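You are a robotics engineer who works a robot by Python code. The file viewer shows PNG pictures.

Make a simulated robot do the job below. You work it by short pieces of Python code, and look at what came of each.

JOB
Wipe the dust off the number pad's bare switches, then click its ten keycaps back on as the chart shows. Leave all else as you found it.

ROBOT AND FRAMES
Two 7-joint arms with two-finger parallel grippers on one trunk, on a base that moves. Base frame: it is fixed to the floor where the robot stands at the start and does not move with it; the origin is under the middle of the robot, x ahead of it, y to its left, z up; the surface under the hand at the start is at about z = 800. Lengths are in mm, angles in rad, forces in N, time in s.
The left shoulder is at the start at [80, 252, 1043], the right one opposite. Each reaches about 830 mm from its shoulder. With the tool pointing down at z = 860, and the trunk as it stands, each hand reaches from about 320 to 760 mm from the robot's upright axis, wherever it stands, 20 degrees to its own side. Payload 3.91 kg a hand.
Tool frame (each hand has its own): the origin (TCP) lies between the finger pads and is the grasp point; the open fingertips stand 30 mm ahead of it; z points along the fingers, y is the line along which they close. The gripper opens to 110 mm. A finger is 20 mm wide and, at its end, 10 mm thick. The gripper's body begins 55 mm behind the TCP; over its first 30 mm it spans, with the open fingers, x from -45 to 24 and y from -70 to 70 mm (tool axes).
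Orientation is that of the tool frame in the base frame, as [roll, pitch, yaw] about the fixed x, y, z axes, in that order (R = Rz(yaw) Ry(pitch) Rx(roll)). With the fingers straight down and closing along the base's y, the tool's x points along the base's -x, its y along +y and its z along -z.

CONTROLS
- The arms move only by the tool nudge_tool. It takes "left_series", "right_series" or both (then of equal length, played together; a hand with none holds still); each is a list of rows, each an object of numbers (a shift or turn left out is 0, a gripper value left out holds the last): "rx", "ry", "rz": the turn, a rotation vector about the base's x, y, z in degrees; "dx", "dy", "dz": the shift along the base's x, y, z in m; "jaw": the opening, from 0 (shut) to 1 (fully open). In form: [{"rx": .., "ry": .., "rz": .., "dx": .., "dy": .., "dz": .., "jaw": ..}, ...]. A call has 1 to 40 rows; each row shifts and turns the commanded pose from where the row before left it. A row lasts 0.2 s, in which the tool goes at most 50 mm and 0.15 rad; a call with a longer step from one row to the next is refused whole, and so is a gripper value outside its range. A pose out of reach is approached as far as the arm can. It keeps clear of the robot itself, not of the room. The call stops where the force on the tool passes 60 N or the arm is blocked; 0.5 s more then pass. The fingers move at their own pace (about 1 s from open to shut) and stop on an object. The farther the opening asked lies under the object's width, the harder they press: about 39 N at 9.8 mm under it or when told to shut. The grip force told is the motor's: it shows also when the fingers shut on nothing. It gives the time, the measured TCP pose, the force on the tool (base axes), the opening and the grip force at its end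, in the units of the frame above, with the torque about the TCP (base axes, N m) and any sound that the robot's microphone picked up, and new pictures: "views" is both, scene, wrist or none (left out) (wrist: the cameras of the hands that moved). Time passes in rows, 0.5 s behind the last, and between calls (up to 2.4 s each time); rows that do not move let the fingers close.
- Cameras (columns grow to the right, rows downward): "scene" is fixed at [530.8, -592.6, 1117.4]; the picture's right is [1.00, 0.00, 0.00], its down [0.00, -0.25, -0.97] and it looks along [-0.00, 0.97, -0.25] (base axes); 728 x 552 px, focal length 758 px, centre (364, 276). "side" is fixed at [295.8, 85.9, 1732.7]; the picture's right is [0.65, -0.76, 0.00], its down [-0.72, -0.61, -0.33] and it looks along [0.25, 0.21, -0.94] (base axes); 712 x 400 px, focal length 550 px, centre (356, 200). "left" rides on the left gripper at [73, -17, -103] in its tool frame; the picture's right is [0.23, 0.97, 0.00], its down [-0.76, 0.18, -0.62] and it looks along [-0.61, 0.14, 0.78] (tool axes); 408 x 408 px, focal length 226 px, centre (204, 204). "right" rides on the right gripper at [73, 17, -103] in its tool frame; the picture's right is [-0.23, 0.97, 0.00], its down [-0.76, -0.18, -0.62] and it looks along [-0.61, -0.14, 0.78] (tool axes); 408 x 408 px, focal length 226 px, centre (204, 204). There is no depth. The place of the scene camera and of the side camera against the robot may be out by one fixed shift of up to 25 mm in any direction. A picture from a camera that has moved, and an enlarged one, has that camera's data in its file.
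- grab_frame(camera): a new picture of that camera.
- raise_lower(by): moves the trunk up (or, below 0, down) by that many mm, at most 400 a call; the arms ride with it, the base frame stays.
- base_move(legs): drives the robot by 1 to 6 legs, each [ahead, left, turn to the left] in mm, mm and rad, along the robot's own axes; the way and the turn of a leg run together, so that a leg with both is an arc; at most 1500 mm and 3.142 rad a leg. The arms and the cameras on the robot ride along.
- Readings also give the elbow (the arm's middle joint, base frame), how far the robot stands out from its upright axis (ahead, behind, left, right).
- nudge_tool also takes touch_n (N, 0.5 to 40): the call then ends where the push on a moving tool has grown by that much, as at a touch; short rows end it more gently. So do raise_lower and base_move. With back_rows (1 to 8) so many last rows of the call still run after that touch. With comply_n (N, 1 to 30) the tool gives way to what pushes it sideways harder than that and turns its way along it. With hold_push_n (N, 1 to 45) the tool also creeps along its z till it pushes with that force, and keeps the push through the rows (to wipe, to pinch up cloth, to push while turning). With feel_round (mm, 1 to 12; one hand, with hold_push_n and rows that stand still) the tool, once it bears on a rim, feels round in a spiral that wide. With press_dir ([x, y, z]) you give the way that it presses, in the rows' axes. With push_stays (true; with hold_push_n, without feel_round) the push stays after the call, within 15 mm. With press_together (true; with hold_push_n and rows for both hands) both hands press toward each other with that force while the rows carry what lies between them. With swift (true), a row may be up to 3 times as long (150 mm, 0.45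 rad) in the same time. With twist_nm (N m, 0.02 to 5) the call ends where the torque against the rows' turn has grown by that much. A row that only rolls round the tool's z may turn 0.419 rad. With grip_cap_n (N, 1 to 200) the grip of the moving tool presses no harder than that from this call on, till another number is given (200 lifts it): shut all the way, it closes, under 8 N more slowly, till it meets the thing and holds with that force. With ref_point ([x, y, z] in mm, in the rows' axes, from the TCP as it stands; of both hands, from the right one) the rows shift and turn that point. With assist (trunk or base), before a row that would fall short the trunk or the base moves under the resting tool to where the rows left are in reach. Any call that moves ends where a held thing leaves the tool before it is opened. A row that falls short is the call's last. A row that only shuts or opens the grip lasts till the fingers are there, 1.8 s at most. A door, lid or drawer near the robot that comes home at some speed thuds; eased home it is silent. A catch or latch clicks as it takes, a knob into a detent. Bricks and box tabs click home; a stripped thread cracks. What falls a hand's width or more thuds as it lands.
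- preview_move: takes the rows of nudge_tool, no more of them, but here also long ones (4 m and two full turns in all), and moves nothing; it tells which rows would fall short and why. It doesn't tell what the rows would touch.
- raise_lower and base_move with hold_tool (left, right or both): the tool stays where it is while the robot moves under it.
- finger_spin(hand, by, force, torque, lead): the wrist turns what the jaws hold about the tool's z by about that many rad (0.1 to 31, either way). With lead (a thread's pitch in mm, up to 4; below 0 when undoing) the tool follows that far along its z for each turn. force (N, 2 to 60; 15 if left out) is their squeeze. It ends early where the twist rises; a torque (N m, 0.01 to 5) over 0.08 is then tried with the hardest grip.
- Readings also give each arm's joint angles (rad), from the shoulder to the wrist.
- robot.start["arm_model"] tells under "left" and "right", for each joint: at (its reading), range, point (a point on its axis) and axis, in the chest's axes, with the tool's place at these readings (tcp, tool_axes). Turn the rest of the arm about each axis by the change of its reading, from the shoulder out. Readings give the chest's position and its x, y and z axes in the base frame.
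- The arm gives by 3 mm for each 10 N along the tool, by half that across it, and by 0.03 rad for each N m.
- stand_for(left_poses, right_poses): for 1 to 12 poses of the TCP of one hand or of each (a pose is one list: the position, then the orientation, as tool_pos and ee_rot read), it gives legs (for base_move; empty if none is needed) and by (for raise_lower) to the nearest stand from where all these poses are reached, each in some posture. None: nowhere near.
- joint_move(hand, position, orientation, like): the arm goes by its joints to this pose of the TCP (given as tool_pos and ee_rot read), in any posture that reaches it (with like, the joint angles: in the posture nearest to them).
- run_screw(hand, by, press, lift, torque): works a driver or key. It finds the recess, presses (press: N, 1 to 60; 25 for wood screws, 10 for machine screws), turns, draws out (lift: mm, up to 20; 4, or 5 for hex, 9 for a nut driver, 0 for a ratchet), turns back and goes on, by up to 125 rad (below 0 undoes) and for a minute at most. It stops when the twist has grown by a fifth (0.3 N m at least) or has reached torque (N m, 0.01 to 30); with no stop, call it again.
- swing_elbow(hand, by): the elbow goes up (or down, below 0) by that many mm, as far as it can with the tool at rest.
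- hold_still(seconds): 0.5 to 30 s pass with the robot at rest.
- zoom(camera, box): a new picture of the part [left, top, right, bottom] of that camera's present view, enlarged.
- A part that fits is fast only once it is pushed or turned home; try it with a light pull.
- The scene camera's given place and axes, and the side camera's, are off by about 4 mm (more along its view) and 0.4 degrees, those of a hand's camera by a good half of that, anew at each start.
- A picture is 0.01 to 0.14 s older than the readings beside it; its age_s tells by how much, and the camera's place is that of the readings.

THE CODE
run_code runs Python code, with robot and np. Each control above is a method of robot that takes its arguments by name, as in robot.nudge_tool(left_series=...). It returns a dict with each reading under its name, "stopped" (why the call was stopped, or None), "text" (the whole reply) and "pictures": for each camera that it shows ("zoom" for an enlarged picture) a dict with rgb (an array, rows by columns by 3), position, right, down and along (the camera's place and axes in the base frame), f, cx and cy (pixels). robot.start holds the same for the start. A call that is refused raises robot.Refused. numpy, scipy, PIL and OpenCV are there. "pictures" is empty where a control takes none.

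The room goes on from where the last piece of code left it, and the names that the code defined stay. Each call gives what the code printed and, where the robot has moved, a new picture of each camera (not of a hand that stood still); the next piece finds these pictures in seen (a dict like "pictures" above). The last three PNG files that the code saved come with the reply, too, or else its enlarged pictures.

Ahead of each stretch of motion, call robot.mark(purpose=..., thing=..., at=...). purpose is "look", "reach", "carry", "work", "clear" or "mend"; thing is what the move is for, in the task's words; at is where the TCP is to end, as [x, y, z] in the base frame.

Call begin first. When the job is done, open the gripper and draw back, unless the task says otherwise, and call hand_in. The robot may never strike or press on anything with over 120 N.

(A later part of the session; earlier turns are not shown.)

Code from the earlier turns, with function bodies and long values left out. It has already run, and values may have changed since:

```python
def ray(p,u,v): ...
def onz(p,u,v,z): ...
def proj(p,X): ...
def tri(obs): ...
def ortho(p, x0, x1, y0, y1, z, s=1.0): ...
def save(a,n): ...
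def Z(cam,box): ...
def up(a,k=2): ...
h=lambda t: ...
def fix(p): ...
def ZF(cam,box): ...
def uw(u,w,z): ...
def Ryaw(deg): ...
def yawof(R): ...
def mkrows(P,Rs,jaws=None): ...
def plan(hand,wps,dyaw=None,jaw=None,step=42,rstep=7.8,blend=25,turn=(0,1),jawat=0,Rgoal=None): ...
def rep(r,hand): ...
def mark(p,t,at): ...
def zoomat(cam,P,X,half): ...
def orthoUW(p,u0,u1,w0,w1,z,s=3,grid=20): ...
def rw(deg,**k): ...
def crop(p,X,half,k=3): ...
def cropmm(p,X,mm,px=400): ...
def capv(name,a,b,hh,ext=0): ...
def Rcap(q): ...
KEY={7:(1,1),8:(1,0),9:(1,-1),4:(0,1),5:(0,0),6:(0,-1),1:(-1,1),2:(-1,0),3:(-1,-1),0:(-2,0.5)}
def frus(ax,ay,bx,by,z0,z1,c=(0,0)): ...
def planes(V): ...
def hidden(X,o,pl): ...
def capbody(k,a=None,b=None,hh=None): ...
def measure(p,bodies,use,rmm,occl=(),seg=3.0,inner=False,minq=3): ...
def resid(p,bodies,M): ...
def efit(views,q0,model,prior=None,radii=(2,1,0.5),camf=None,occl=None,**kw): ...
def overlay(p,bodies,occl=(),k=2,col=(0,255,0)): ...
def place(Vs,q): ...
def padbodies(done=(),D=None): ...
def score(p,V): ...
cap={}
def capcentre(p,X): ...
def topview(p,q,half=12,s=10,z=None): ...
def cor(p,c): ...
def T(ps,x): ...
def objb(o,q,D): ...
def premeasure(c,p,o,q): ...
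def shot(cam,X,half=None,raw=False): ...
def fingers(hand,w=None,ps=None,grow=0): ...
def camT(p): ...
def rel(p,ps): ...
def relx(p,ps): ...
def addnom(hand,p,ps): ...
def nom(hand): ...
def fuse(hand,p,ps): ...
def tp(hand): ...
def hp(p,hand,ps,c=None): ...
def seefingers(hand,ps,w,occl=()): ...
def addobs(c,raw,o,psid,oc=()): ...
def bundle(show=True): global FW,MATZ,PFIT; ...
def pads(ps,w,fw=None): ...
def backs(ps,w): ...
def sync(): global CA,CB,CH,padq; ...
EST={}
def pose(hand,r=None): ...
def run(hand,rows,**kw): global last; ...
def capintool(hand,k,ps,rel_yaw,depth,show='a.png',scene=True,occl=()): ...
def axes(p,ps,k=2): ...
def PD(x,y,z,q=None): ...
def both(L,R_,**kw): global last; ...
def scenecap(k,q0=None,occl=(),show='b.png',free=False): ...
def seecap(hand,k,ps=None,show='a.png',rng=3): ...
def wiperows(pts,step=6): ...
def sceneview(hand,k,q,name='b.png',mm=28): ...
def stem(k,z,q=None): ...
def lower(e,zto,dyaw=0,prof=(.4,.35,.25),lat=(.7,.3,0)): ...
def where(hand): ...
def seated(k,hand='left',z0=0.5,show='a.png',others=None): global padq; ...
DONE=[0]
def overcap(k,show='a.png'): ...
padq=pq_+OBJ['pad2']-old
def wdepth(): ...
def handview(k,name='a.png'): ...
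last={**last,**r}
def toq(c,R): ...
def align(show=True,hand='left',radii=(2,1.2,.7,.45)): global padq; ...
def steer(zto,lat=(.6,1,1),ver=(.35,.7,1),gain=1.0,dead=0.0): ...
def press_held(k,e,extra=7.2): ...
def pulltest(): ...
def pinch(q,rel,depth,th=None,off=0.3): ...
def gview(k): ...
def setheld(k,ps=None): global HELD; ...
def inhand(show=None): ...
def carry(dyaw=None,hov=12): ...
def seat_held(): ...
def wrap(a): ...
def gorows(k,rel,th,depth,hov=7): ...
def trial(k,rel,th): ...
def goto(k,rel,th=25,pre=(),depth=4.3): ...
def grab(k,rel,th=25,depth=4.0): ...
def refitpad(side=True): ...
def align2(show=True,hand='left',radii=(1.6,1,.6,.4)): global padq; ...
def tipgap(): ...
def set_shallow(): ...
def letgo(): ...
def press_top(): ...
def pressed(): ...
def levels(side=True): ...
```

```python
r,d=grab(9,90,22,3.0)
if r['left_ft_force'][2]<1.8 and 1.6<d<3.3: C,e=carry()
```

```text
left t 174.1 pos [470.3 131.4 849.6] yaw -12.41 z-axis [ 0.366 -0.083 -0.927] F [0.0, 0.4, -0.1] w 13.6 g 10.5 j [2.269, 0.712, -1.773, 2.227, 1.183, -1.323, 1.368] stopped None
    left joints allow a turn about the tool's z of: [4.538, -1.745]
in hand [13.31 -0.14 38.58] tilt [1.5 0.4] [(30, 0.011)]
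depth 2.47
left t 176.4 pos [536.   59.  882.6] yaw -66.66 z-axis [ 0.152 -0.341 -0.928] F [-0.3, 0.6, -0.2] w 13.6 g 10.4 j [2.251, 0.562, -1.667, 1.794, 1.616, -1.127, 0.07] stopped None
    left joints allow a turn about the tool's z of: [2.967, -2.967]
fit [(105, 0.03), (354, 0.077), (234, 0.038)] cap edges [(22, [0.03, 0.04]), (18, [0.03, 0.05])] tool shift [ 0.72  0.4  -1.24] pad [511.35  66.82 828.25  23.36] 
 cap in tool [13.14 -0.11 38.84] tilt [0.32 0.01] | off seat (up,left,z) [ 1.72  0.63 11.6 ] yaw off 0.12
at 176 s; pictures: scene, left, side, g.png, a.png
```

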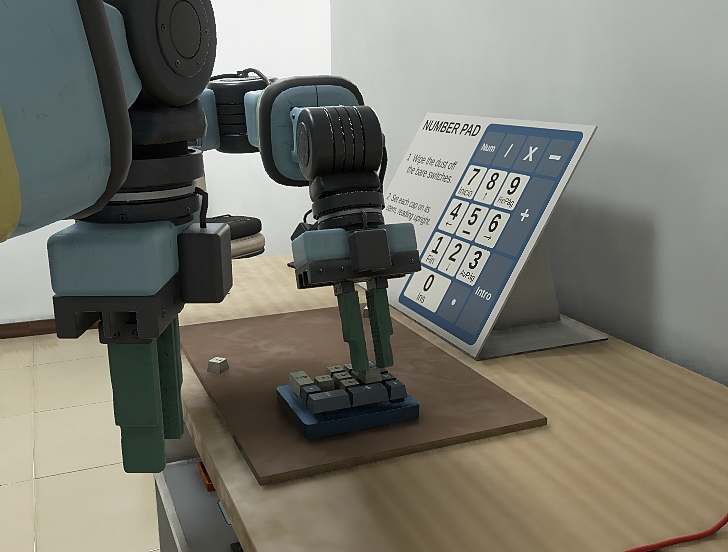

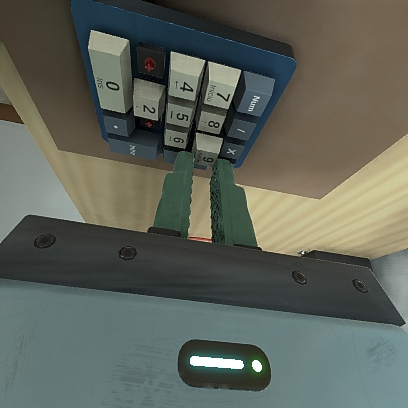

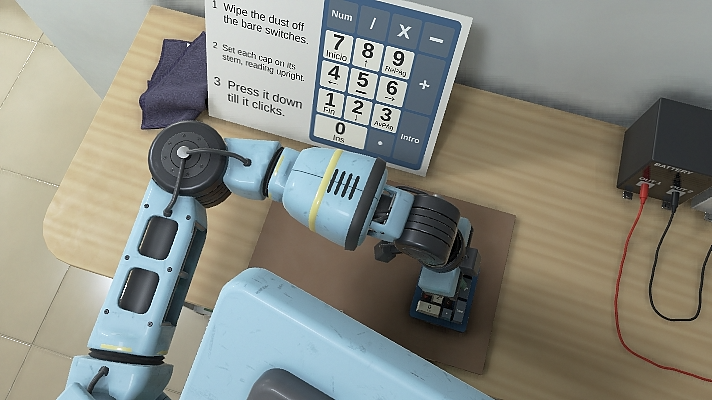

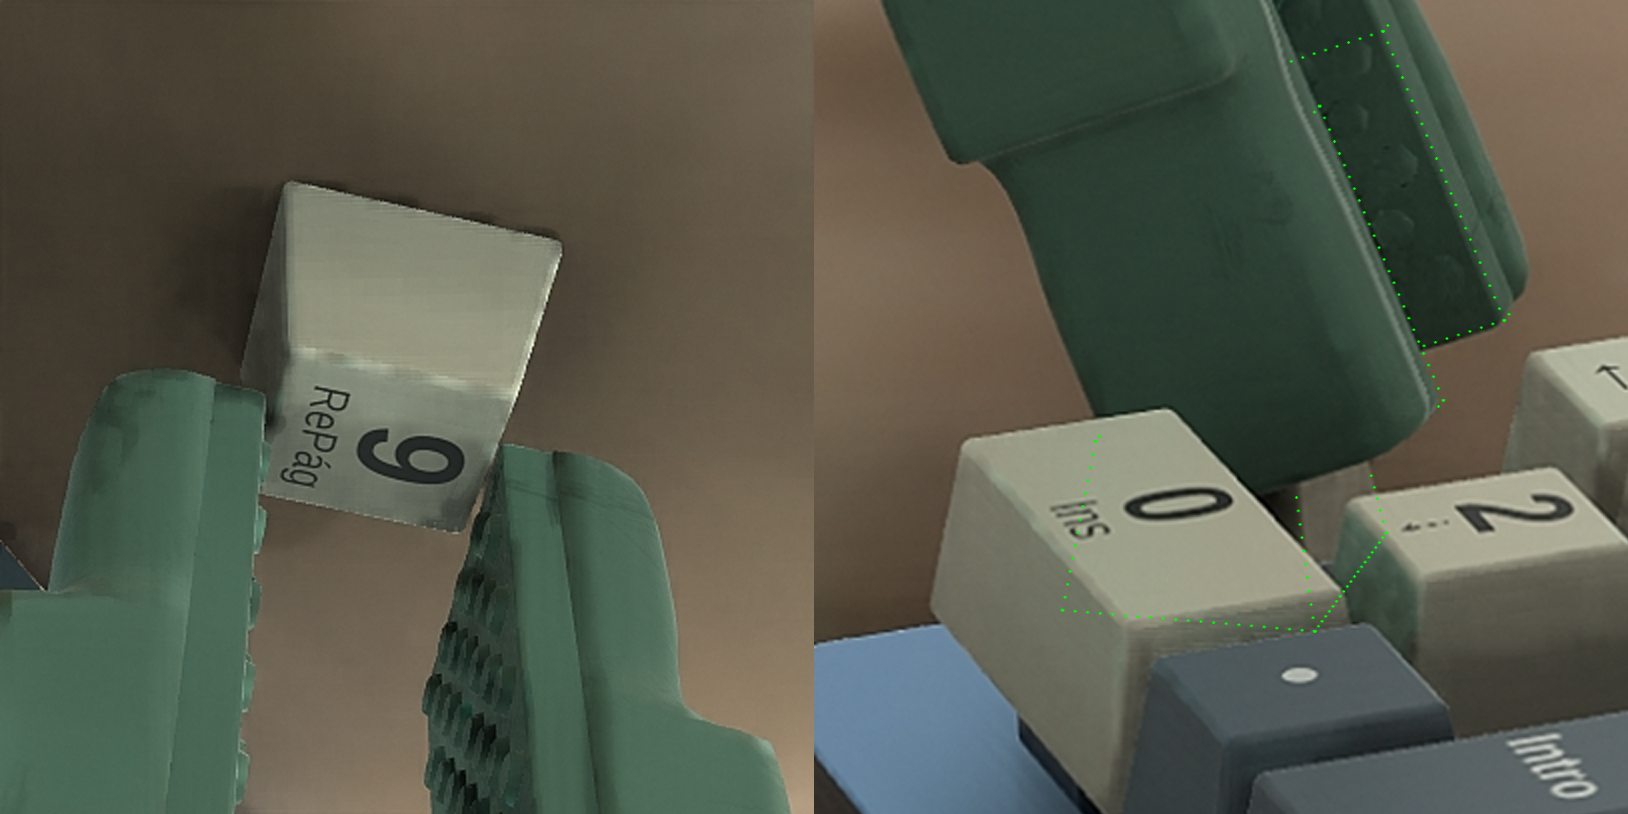

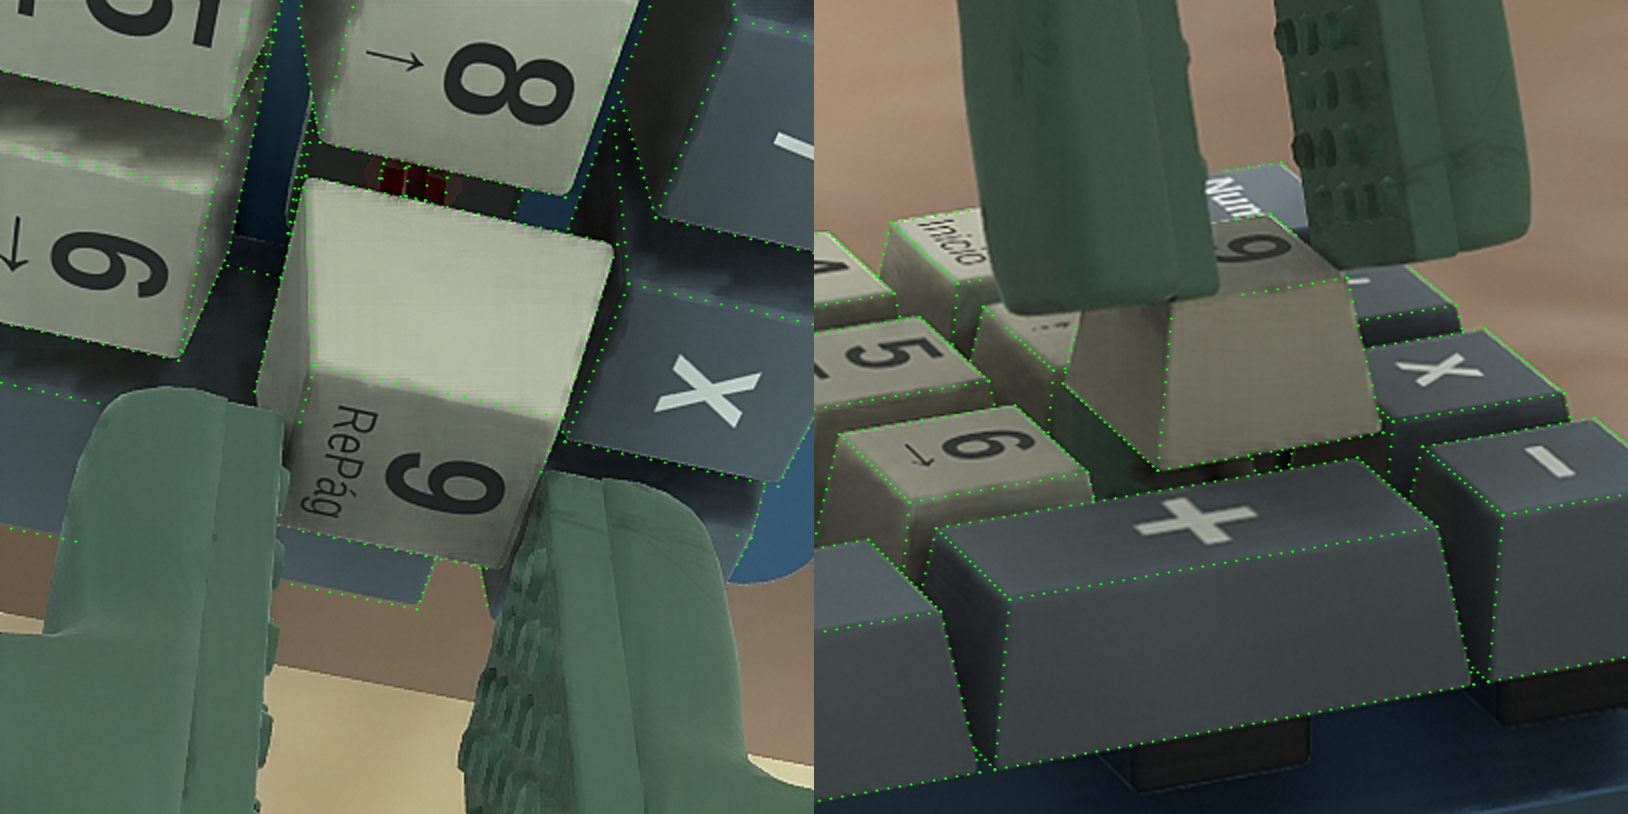

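```python
print(DONE)
C,e=set_shallow()
```

```text
[0, 6, 5, 2, 4, 8, 7]
left t 177.5 pos [535.5  57.1 876.2] yaw -66.61 z-axis [ 0.153 -0.341 -0.928] F [-0.4, -0.7, -0.2] w 13.6 g 10.7 j [2.244, 0.559, -1.67, 1.799, 1.602, -1.121, 0.08] stopped None
    left joints allow a turn about the tool's z of: [2.967, -2.967]
fit [(100, 0.036), (327, 0.069), (205, 0.034)] tilt [ 0.35 -0.07] | off seat [-0.37 -0.24  6.64] yaw off 0.19 tips over keys 4.25
left t 178.4 pos [534.3  57.6 871.6] yaw -66.61 z-axis [ 0.153 -0.341 -0.928] F [0.8, 0.3, 0.0] w 13.6 g 10.4 j [2.238, 0.559, -1.674, 1.799, 1.595, -1.115, 0.08] stopped None
    left joints allow a turn about the tool's z of: [2.967, -2.967]
fit [(107, 0.042), (315, 0.07), (190, 0.039)] tilt [ 0.32 -0.05] | off seat [-0.36 -0.21  2.48] yaw off 0.19 tips over keys 0.10
at 178 s; pictures: scene, left, side, a.png
```

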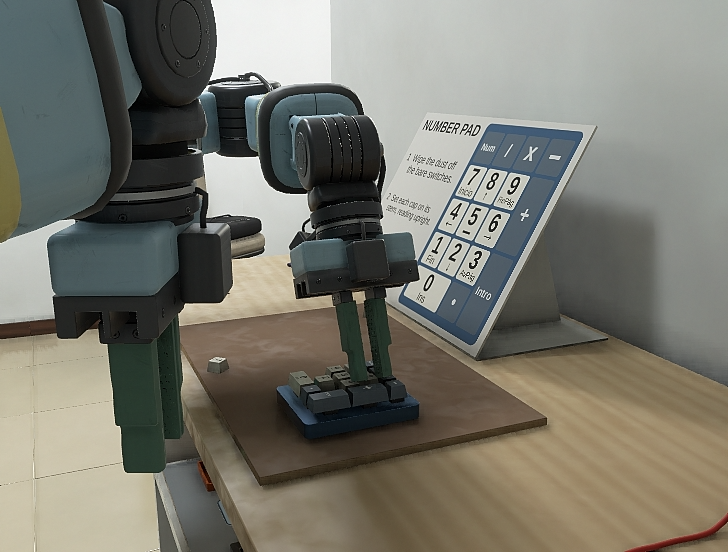

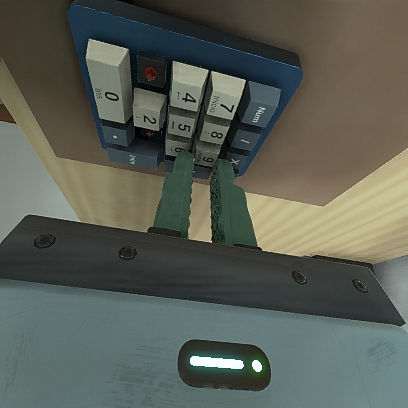

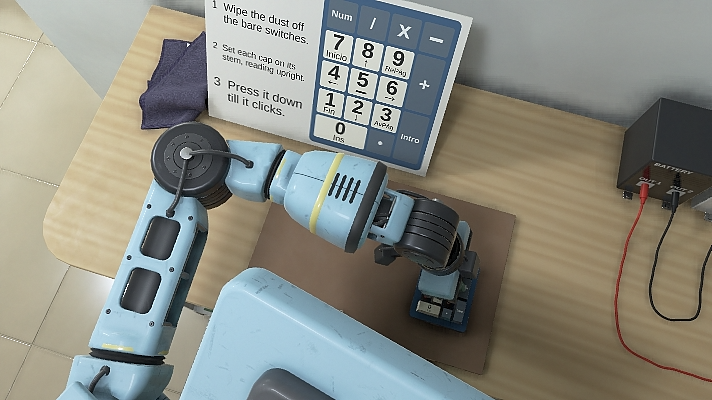

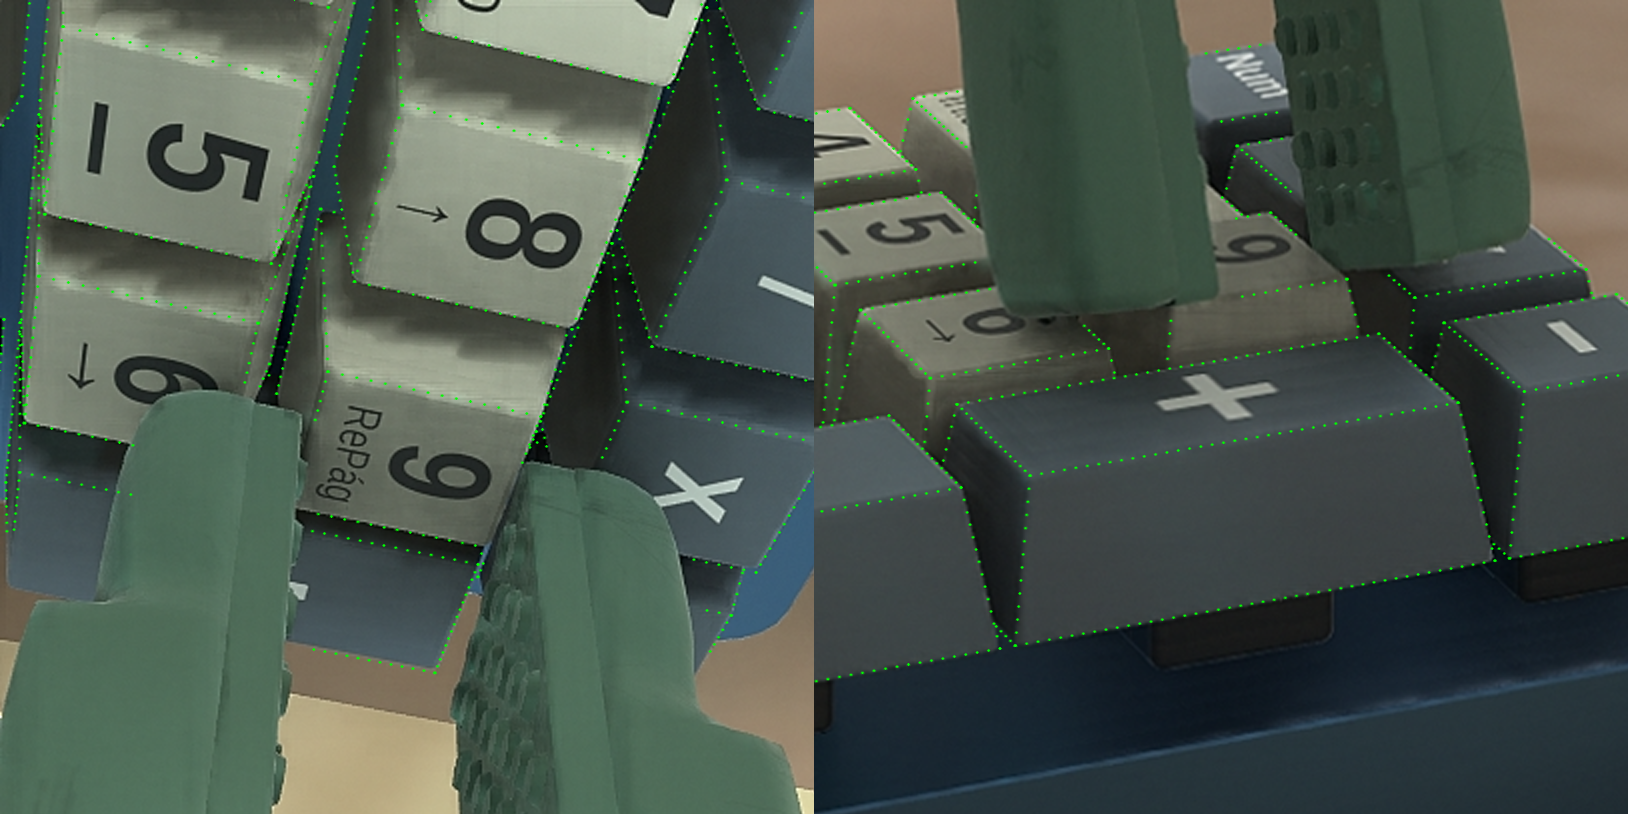

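```python
C,e=letgo()
```

```text
left t 179.4 pos [532.8  57.9 874.5] yaw -66.61 z-axis [ 0.153 -0.341 -0.928] F [-0.1, 0.3, -0.1] w 17.5 g 0.0 j [2.241, 0.56, -1.669, 1.801, 1.599, -1.122, 0.08] stopped None
    left joints allow a turn about the tool's z of: [2.967, -2.967]
fit [(87, 0.031), (282, 0.07), (170, 0.038)] tool shift [1.08 0.82 0.75] tool over stem [ -0.44  -8.86 847.44] 
 cap 9 tilt [-0.1   0.58] off seat [-0.06  0.22  1.27] yaw off -0.63
at 179 s; pictures: scene, left, side, a.png
```

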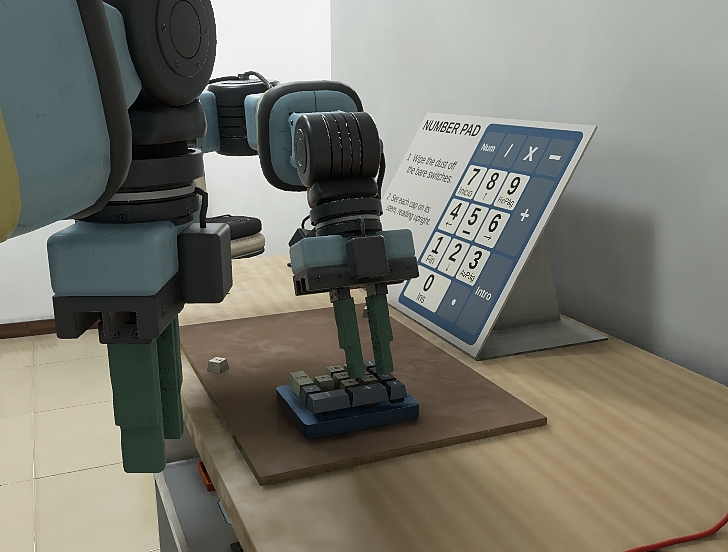

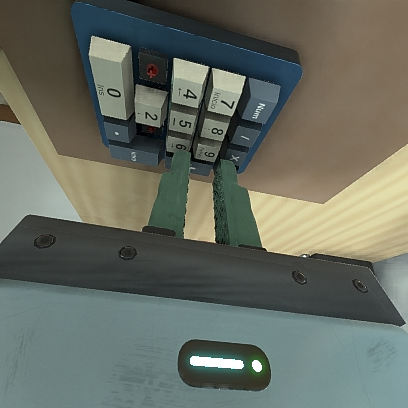

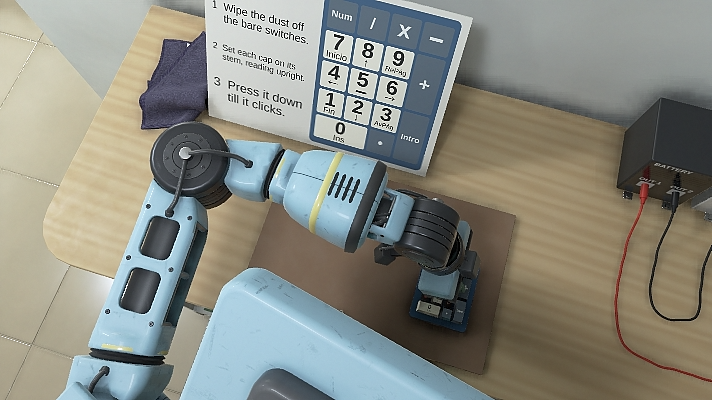

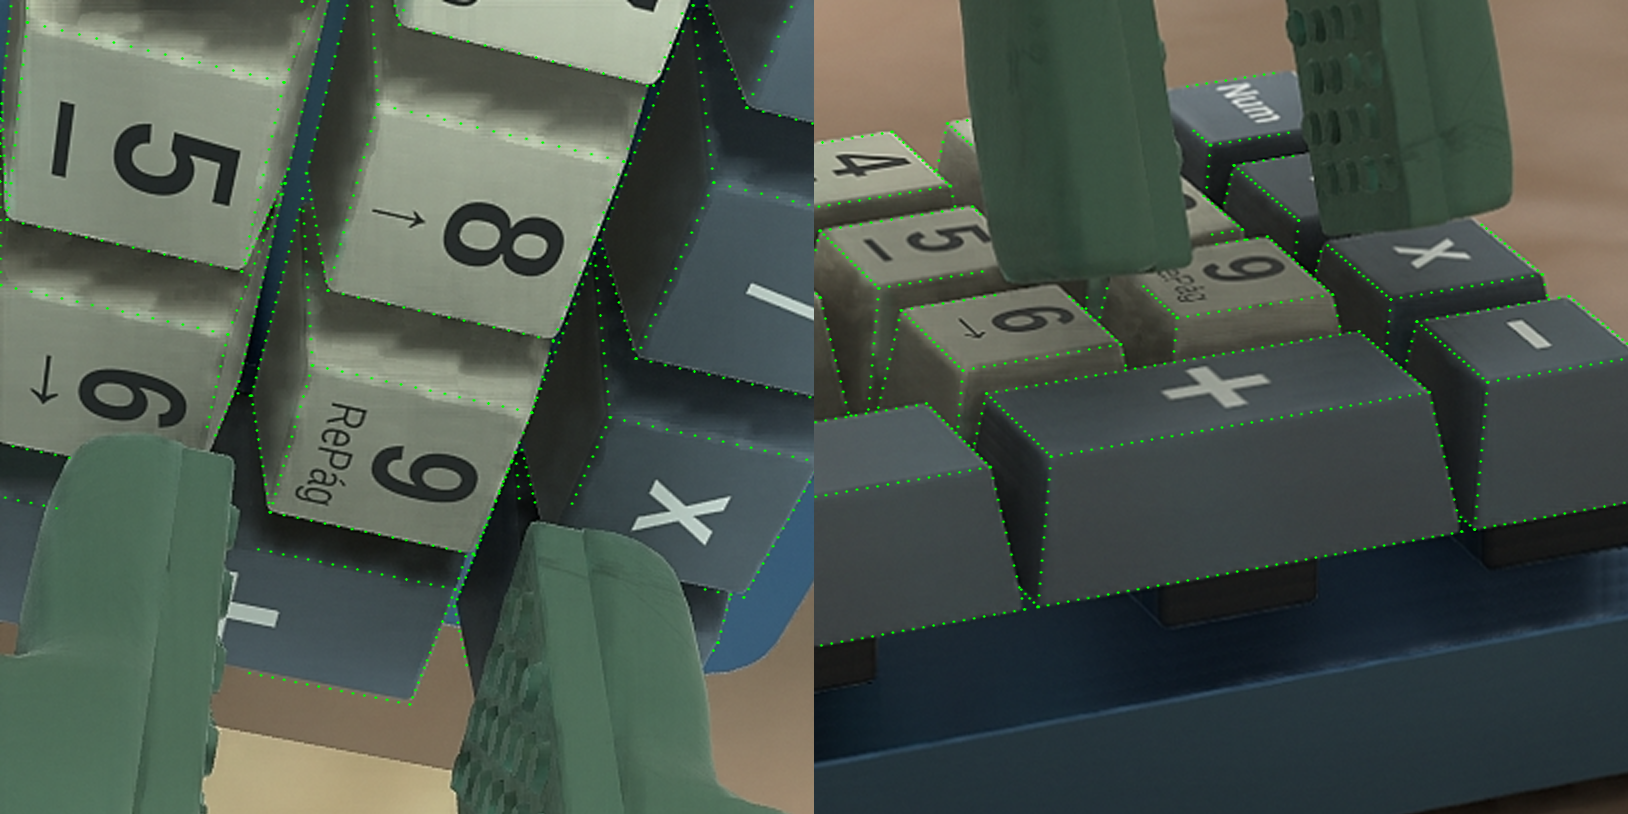

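```python
r=press_top()
print([l for l in r['text'].split('\n') if 'hear' in l.lower()])
```

```text
left t 182.1 pos [535.5  59.5 873.4] yaw -66.63 z-axis [ 0.158 -0.346 -0.925] F [-1.8, 2.4, 15.4] w 0.1 g 0.0 j [2.231, 0.562, -1.669, 1.803, 1.585, -1.112, 0.082] stopped None
    left joints allow a turn about the tool's z of: [2.967, -2.967] | heard: snap
F [-1.8  2.4 15.4] torque [0.05, 0.09, 0.01] bears at (up,left) -2.7 -0.6
['heard: snap']
at 182 s; pictures: scene, left, side
```

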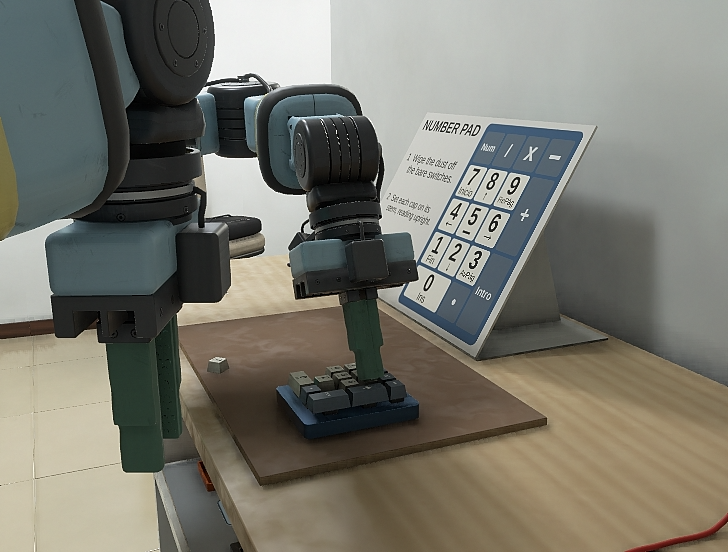

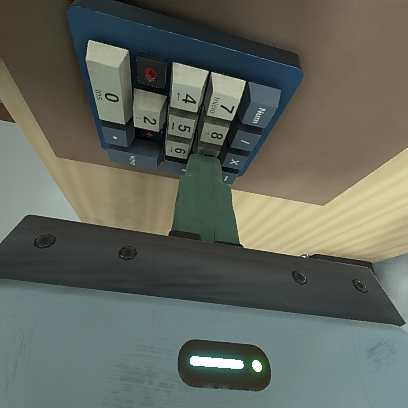

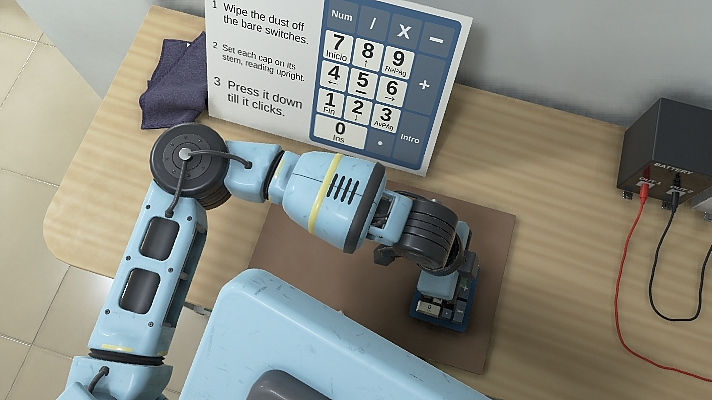

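```python
DONE.append(9)
print(cap[3],cap[1])
trial(3,90,22);trial(3,0,22)
for rel in (90,0):
    P,R=pinch(cap[3],rel,3,22);print(rel,P.round(1),R[:,2].round(2),yawof(R))
```

```text
[370.54055071 164.11970969 807.8117511  -23.68236793   0.           0.        ] [537.87692261 361.16149427 807.8117511   -9.3312223    0.           0.        ]
3 90 22 every row is in reach
3 0 22 left hand would fall short: row 3, 4, 5 (row 3: joint 4 at its end (1 is at the shoulder); short by 23.0 mm and 0.087 rad; another posture of the arm reaches the last pose; with assist the robot looks for a place from which the rows are in reach)
90 [371.5 166.2 848. ] [-0.15 -0.34 -0.93] -113.68236793414867
0 [368.5 165.  848. ] [ 0.34 -0.15 -0.93] -23.682367934148665
at 182 s; pictures: scene, side
```

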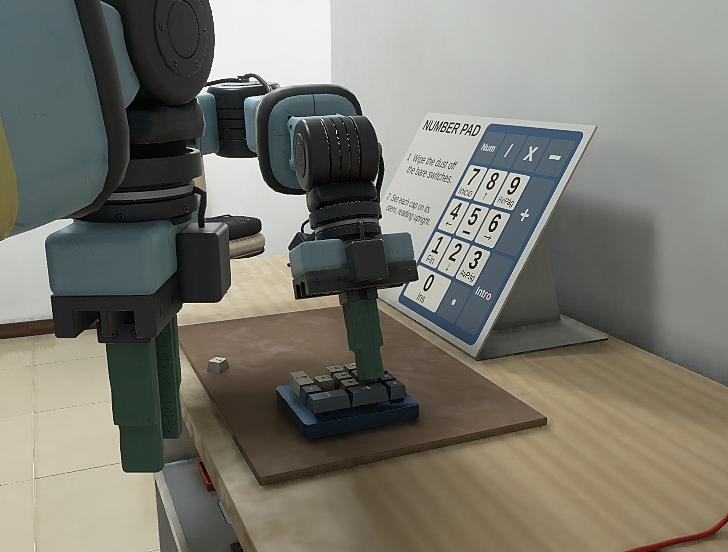

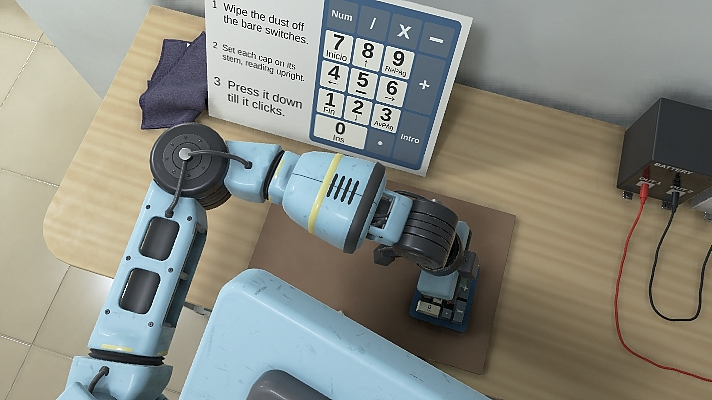

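```python
pressed(); r=goto(3,90,22,(),3); refitpad(False); levels(); overcap(3)
```

```text
left t 184.4 pos [371.9 166.  857.7] yaw -114.08 z-axis [-0.158 -0.334 -0.929] F [0.6, -0.5, -0.1] w 24.2 g 0.1 j [2.147, 0.997, -1.611, 2.276, 1.803, -1.262, -0.754] stopped None
    left joints allow a turn about the tool's z of: [2.269, -3.84]
pad [511.21  66.76 828.25  23.29] [(175, 0.033)]
levels {0: (-0.0, 46), 6: (0.08, 17), 5: (0.08, 14), 2: (0.07, 20), 4: (0.1, 17), 8: (0.09, 14), 7: (0.09, 14), 9: (0.09, 14)}
cap 3 [370.44 163.54 -24.8 ] moved by [-0.1  -0.58 -1.12] [(30, 0.035)]
fit [(24, 0.038), (42, 0.034)] tool shift [ 0.13 -0.22 -0.58] tips from cap top (cap axes) [ 0.51 -8.83 10.24]
at 184 s; pictures: scene, left, side, l.png, a.png
```

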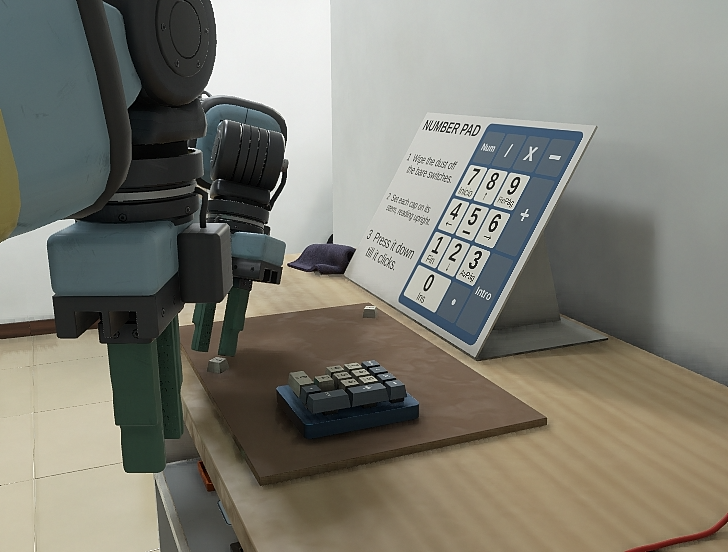

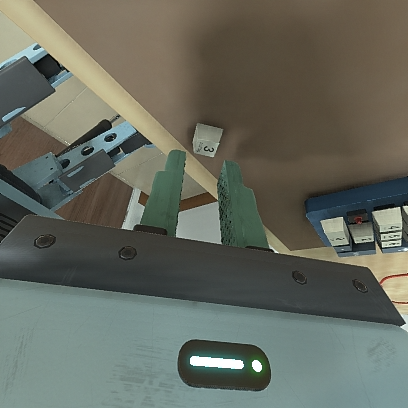

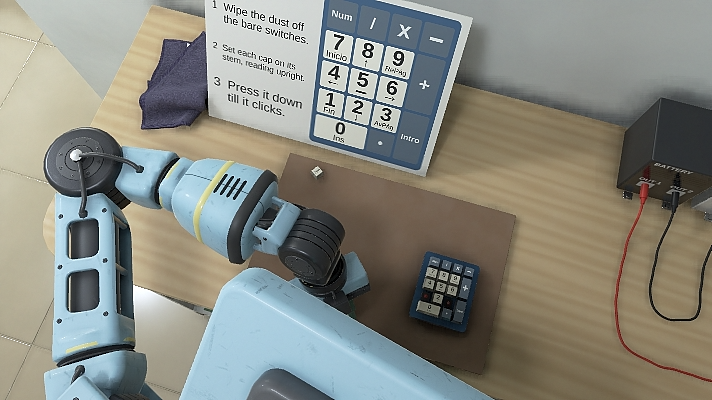

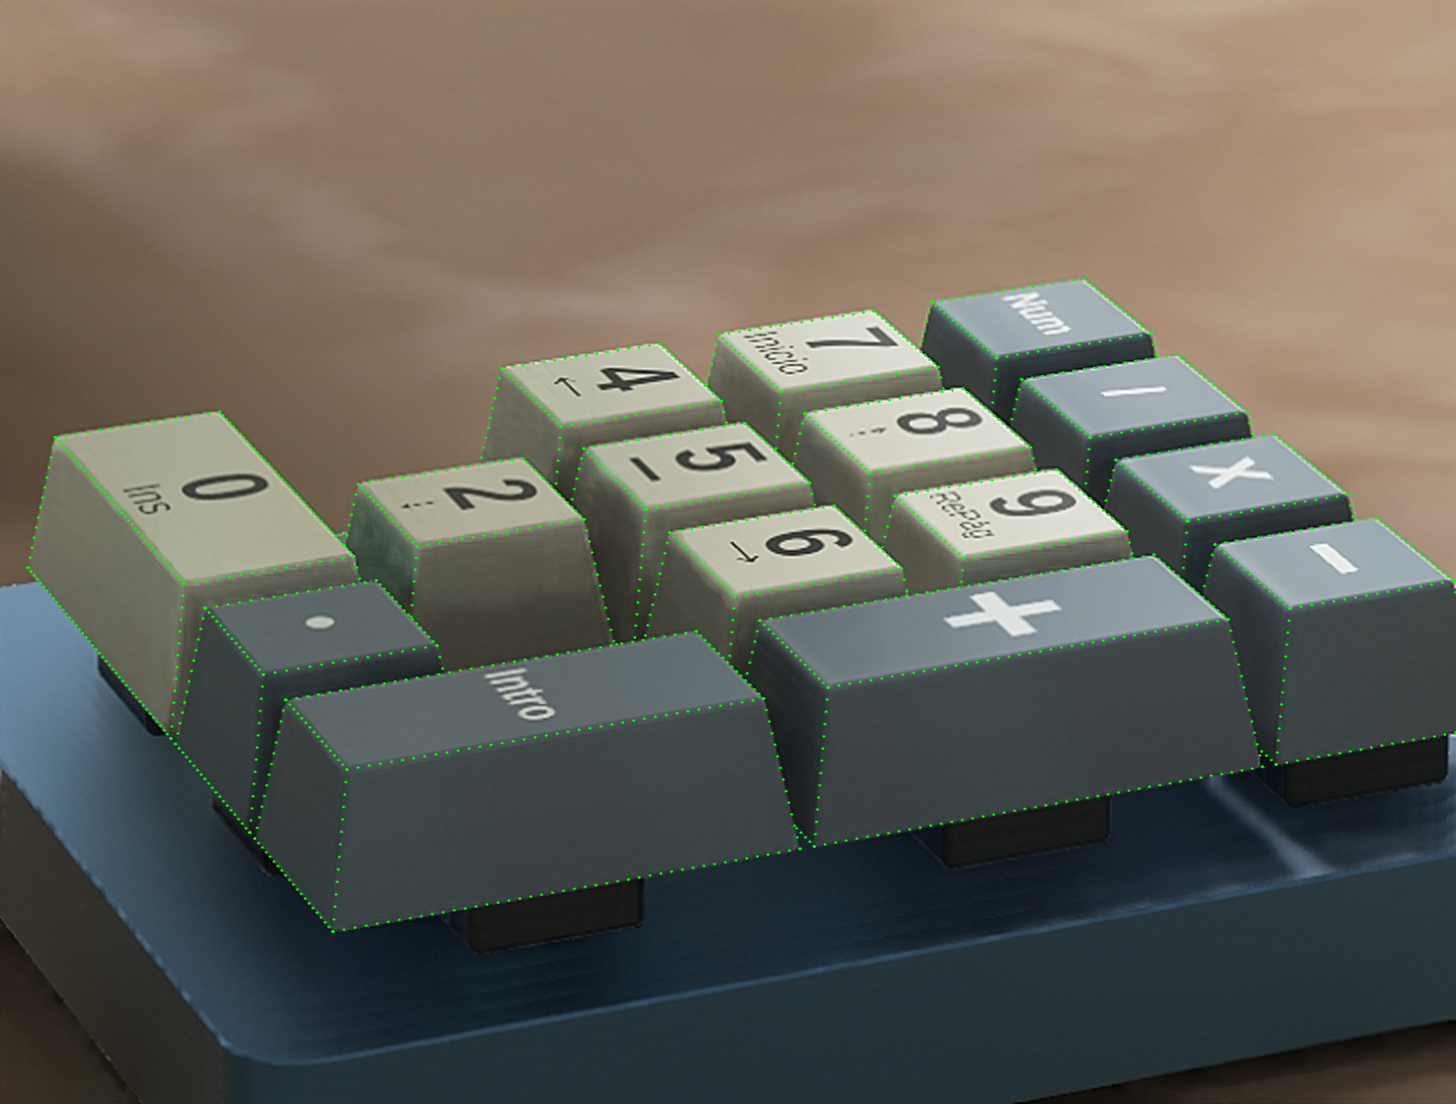

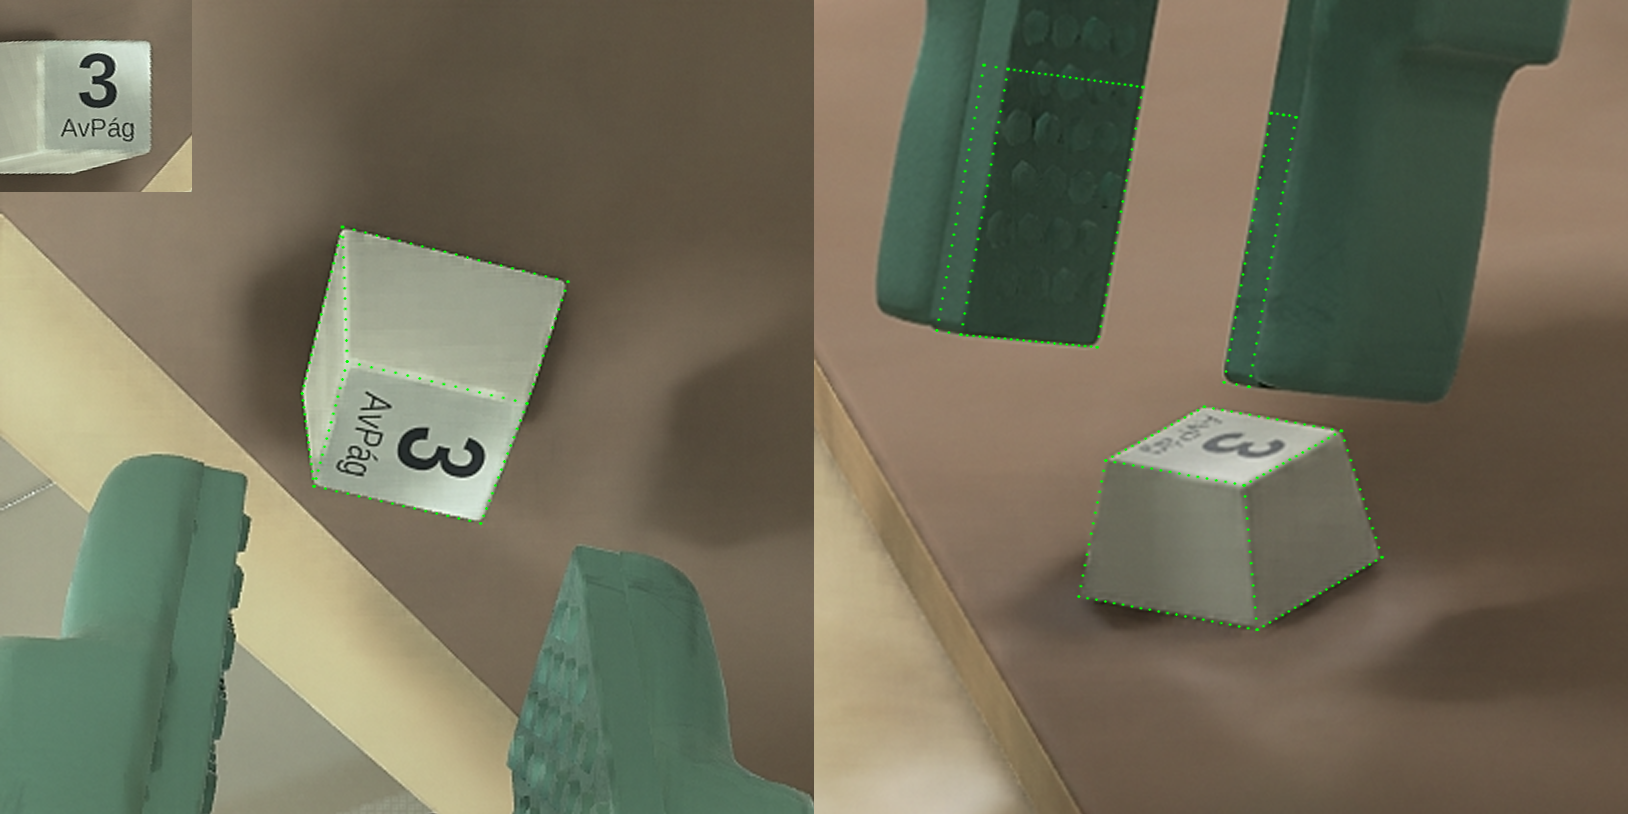

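```python
r,d=grab(3,90,22,3.0)
if r['left_ft_force'][2]<1.8 and 1.6<d<3.3: C,e=carry()
```

```text
left t 186.3 pos [370.6 164.7 847.9] yaw -114.44 z-axis [-0.159 -0.34  -0.927] F [-0.3, 0.3, -0.2] w 13.9 g 10.8 j [2.122, 1.0, -1.618, 2.276, 1.782, -1.244, -0.768] stopped None
    left joints allow a turn about the tool's z of: [2.269, -3.84]
in hand [13.37 -0.11 37.75] tilt [2.1 0.3] [(34, 0.016)]
depth 3.22
left t 188.7 pos [501.1  44.4 882.1] yaw -66.59 z-axis [ 0.147 -0.343 -0.928] F [0.7, -0.7, -0.5] w 13.8 g 10.6 j [2.234, 0.557, -1.642, 1.913, 1.553, -1.147, 0.209] stopped None
    left joints allow a turn about the tool's z of: [3.142, -2.793]
fit [(109, 0.028), (314, 0.055), (262, 0.027)] cap edges [(26, [0.02, 0.03]), (23, [0.02, 0.08])] tool shift [ 0.09 -0.39 -0.33] pad [511.22  66.74 828.25  23.28] 
 cap in tool [13.05 -0.08 38.11] tilt [0.18 0.26] | off seat (up,left,z) [ 0.25  0.74 12.48] yaw off -0.22
at 189 s; pictures: scene, left, side, g.png, a.png
```

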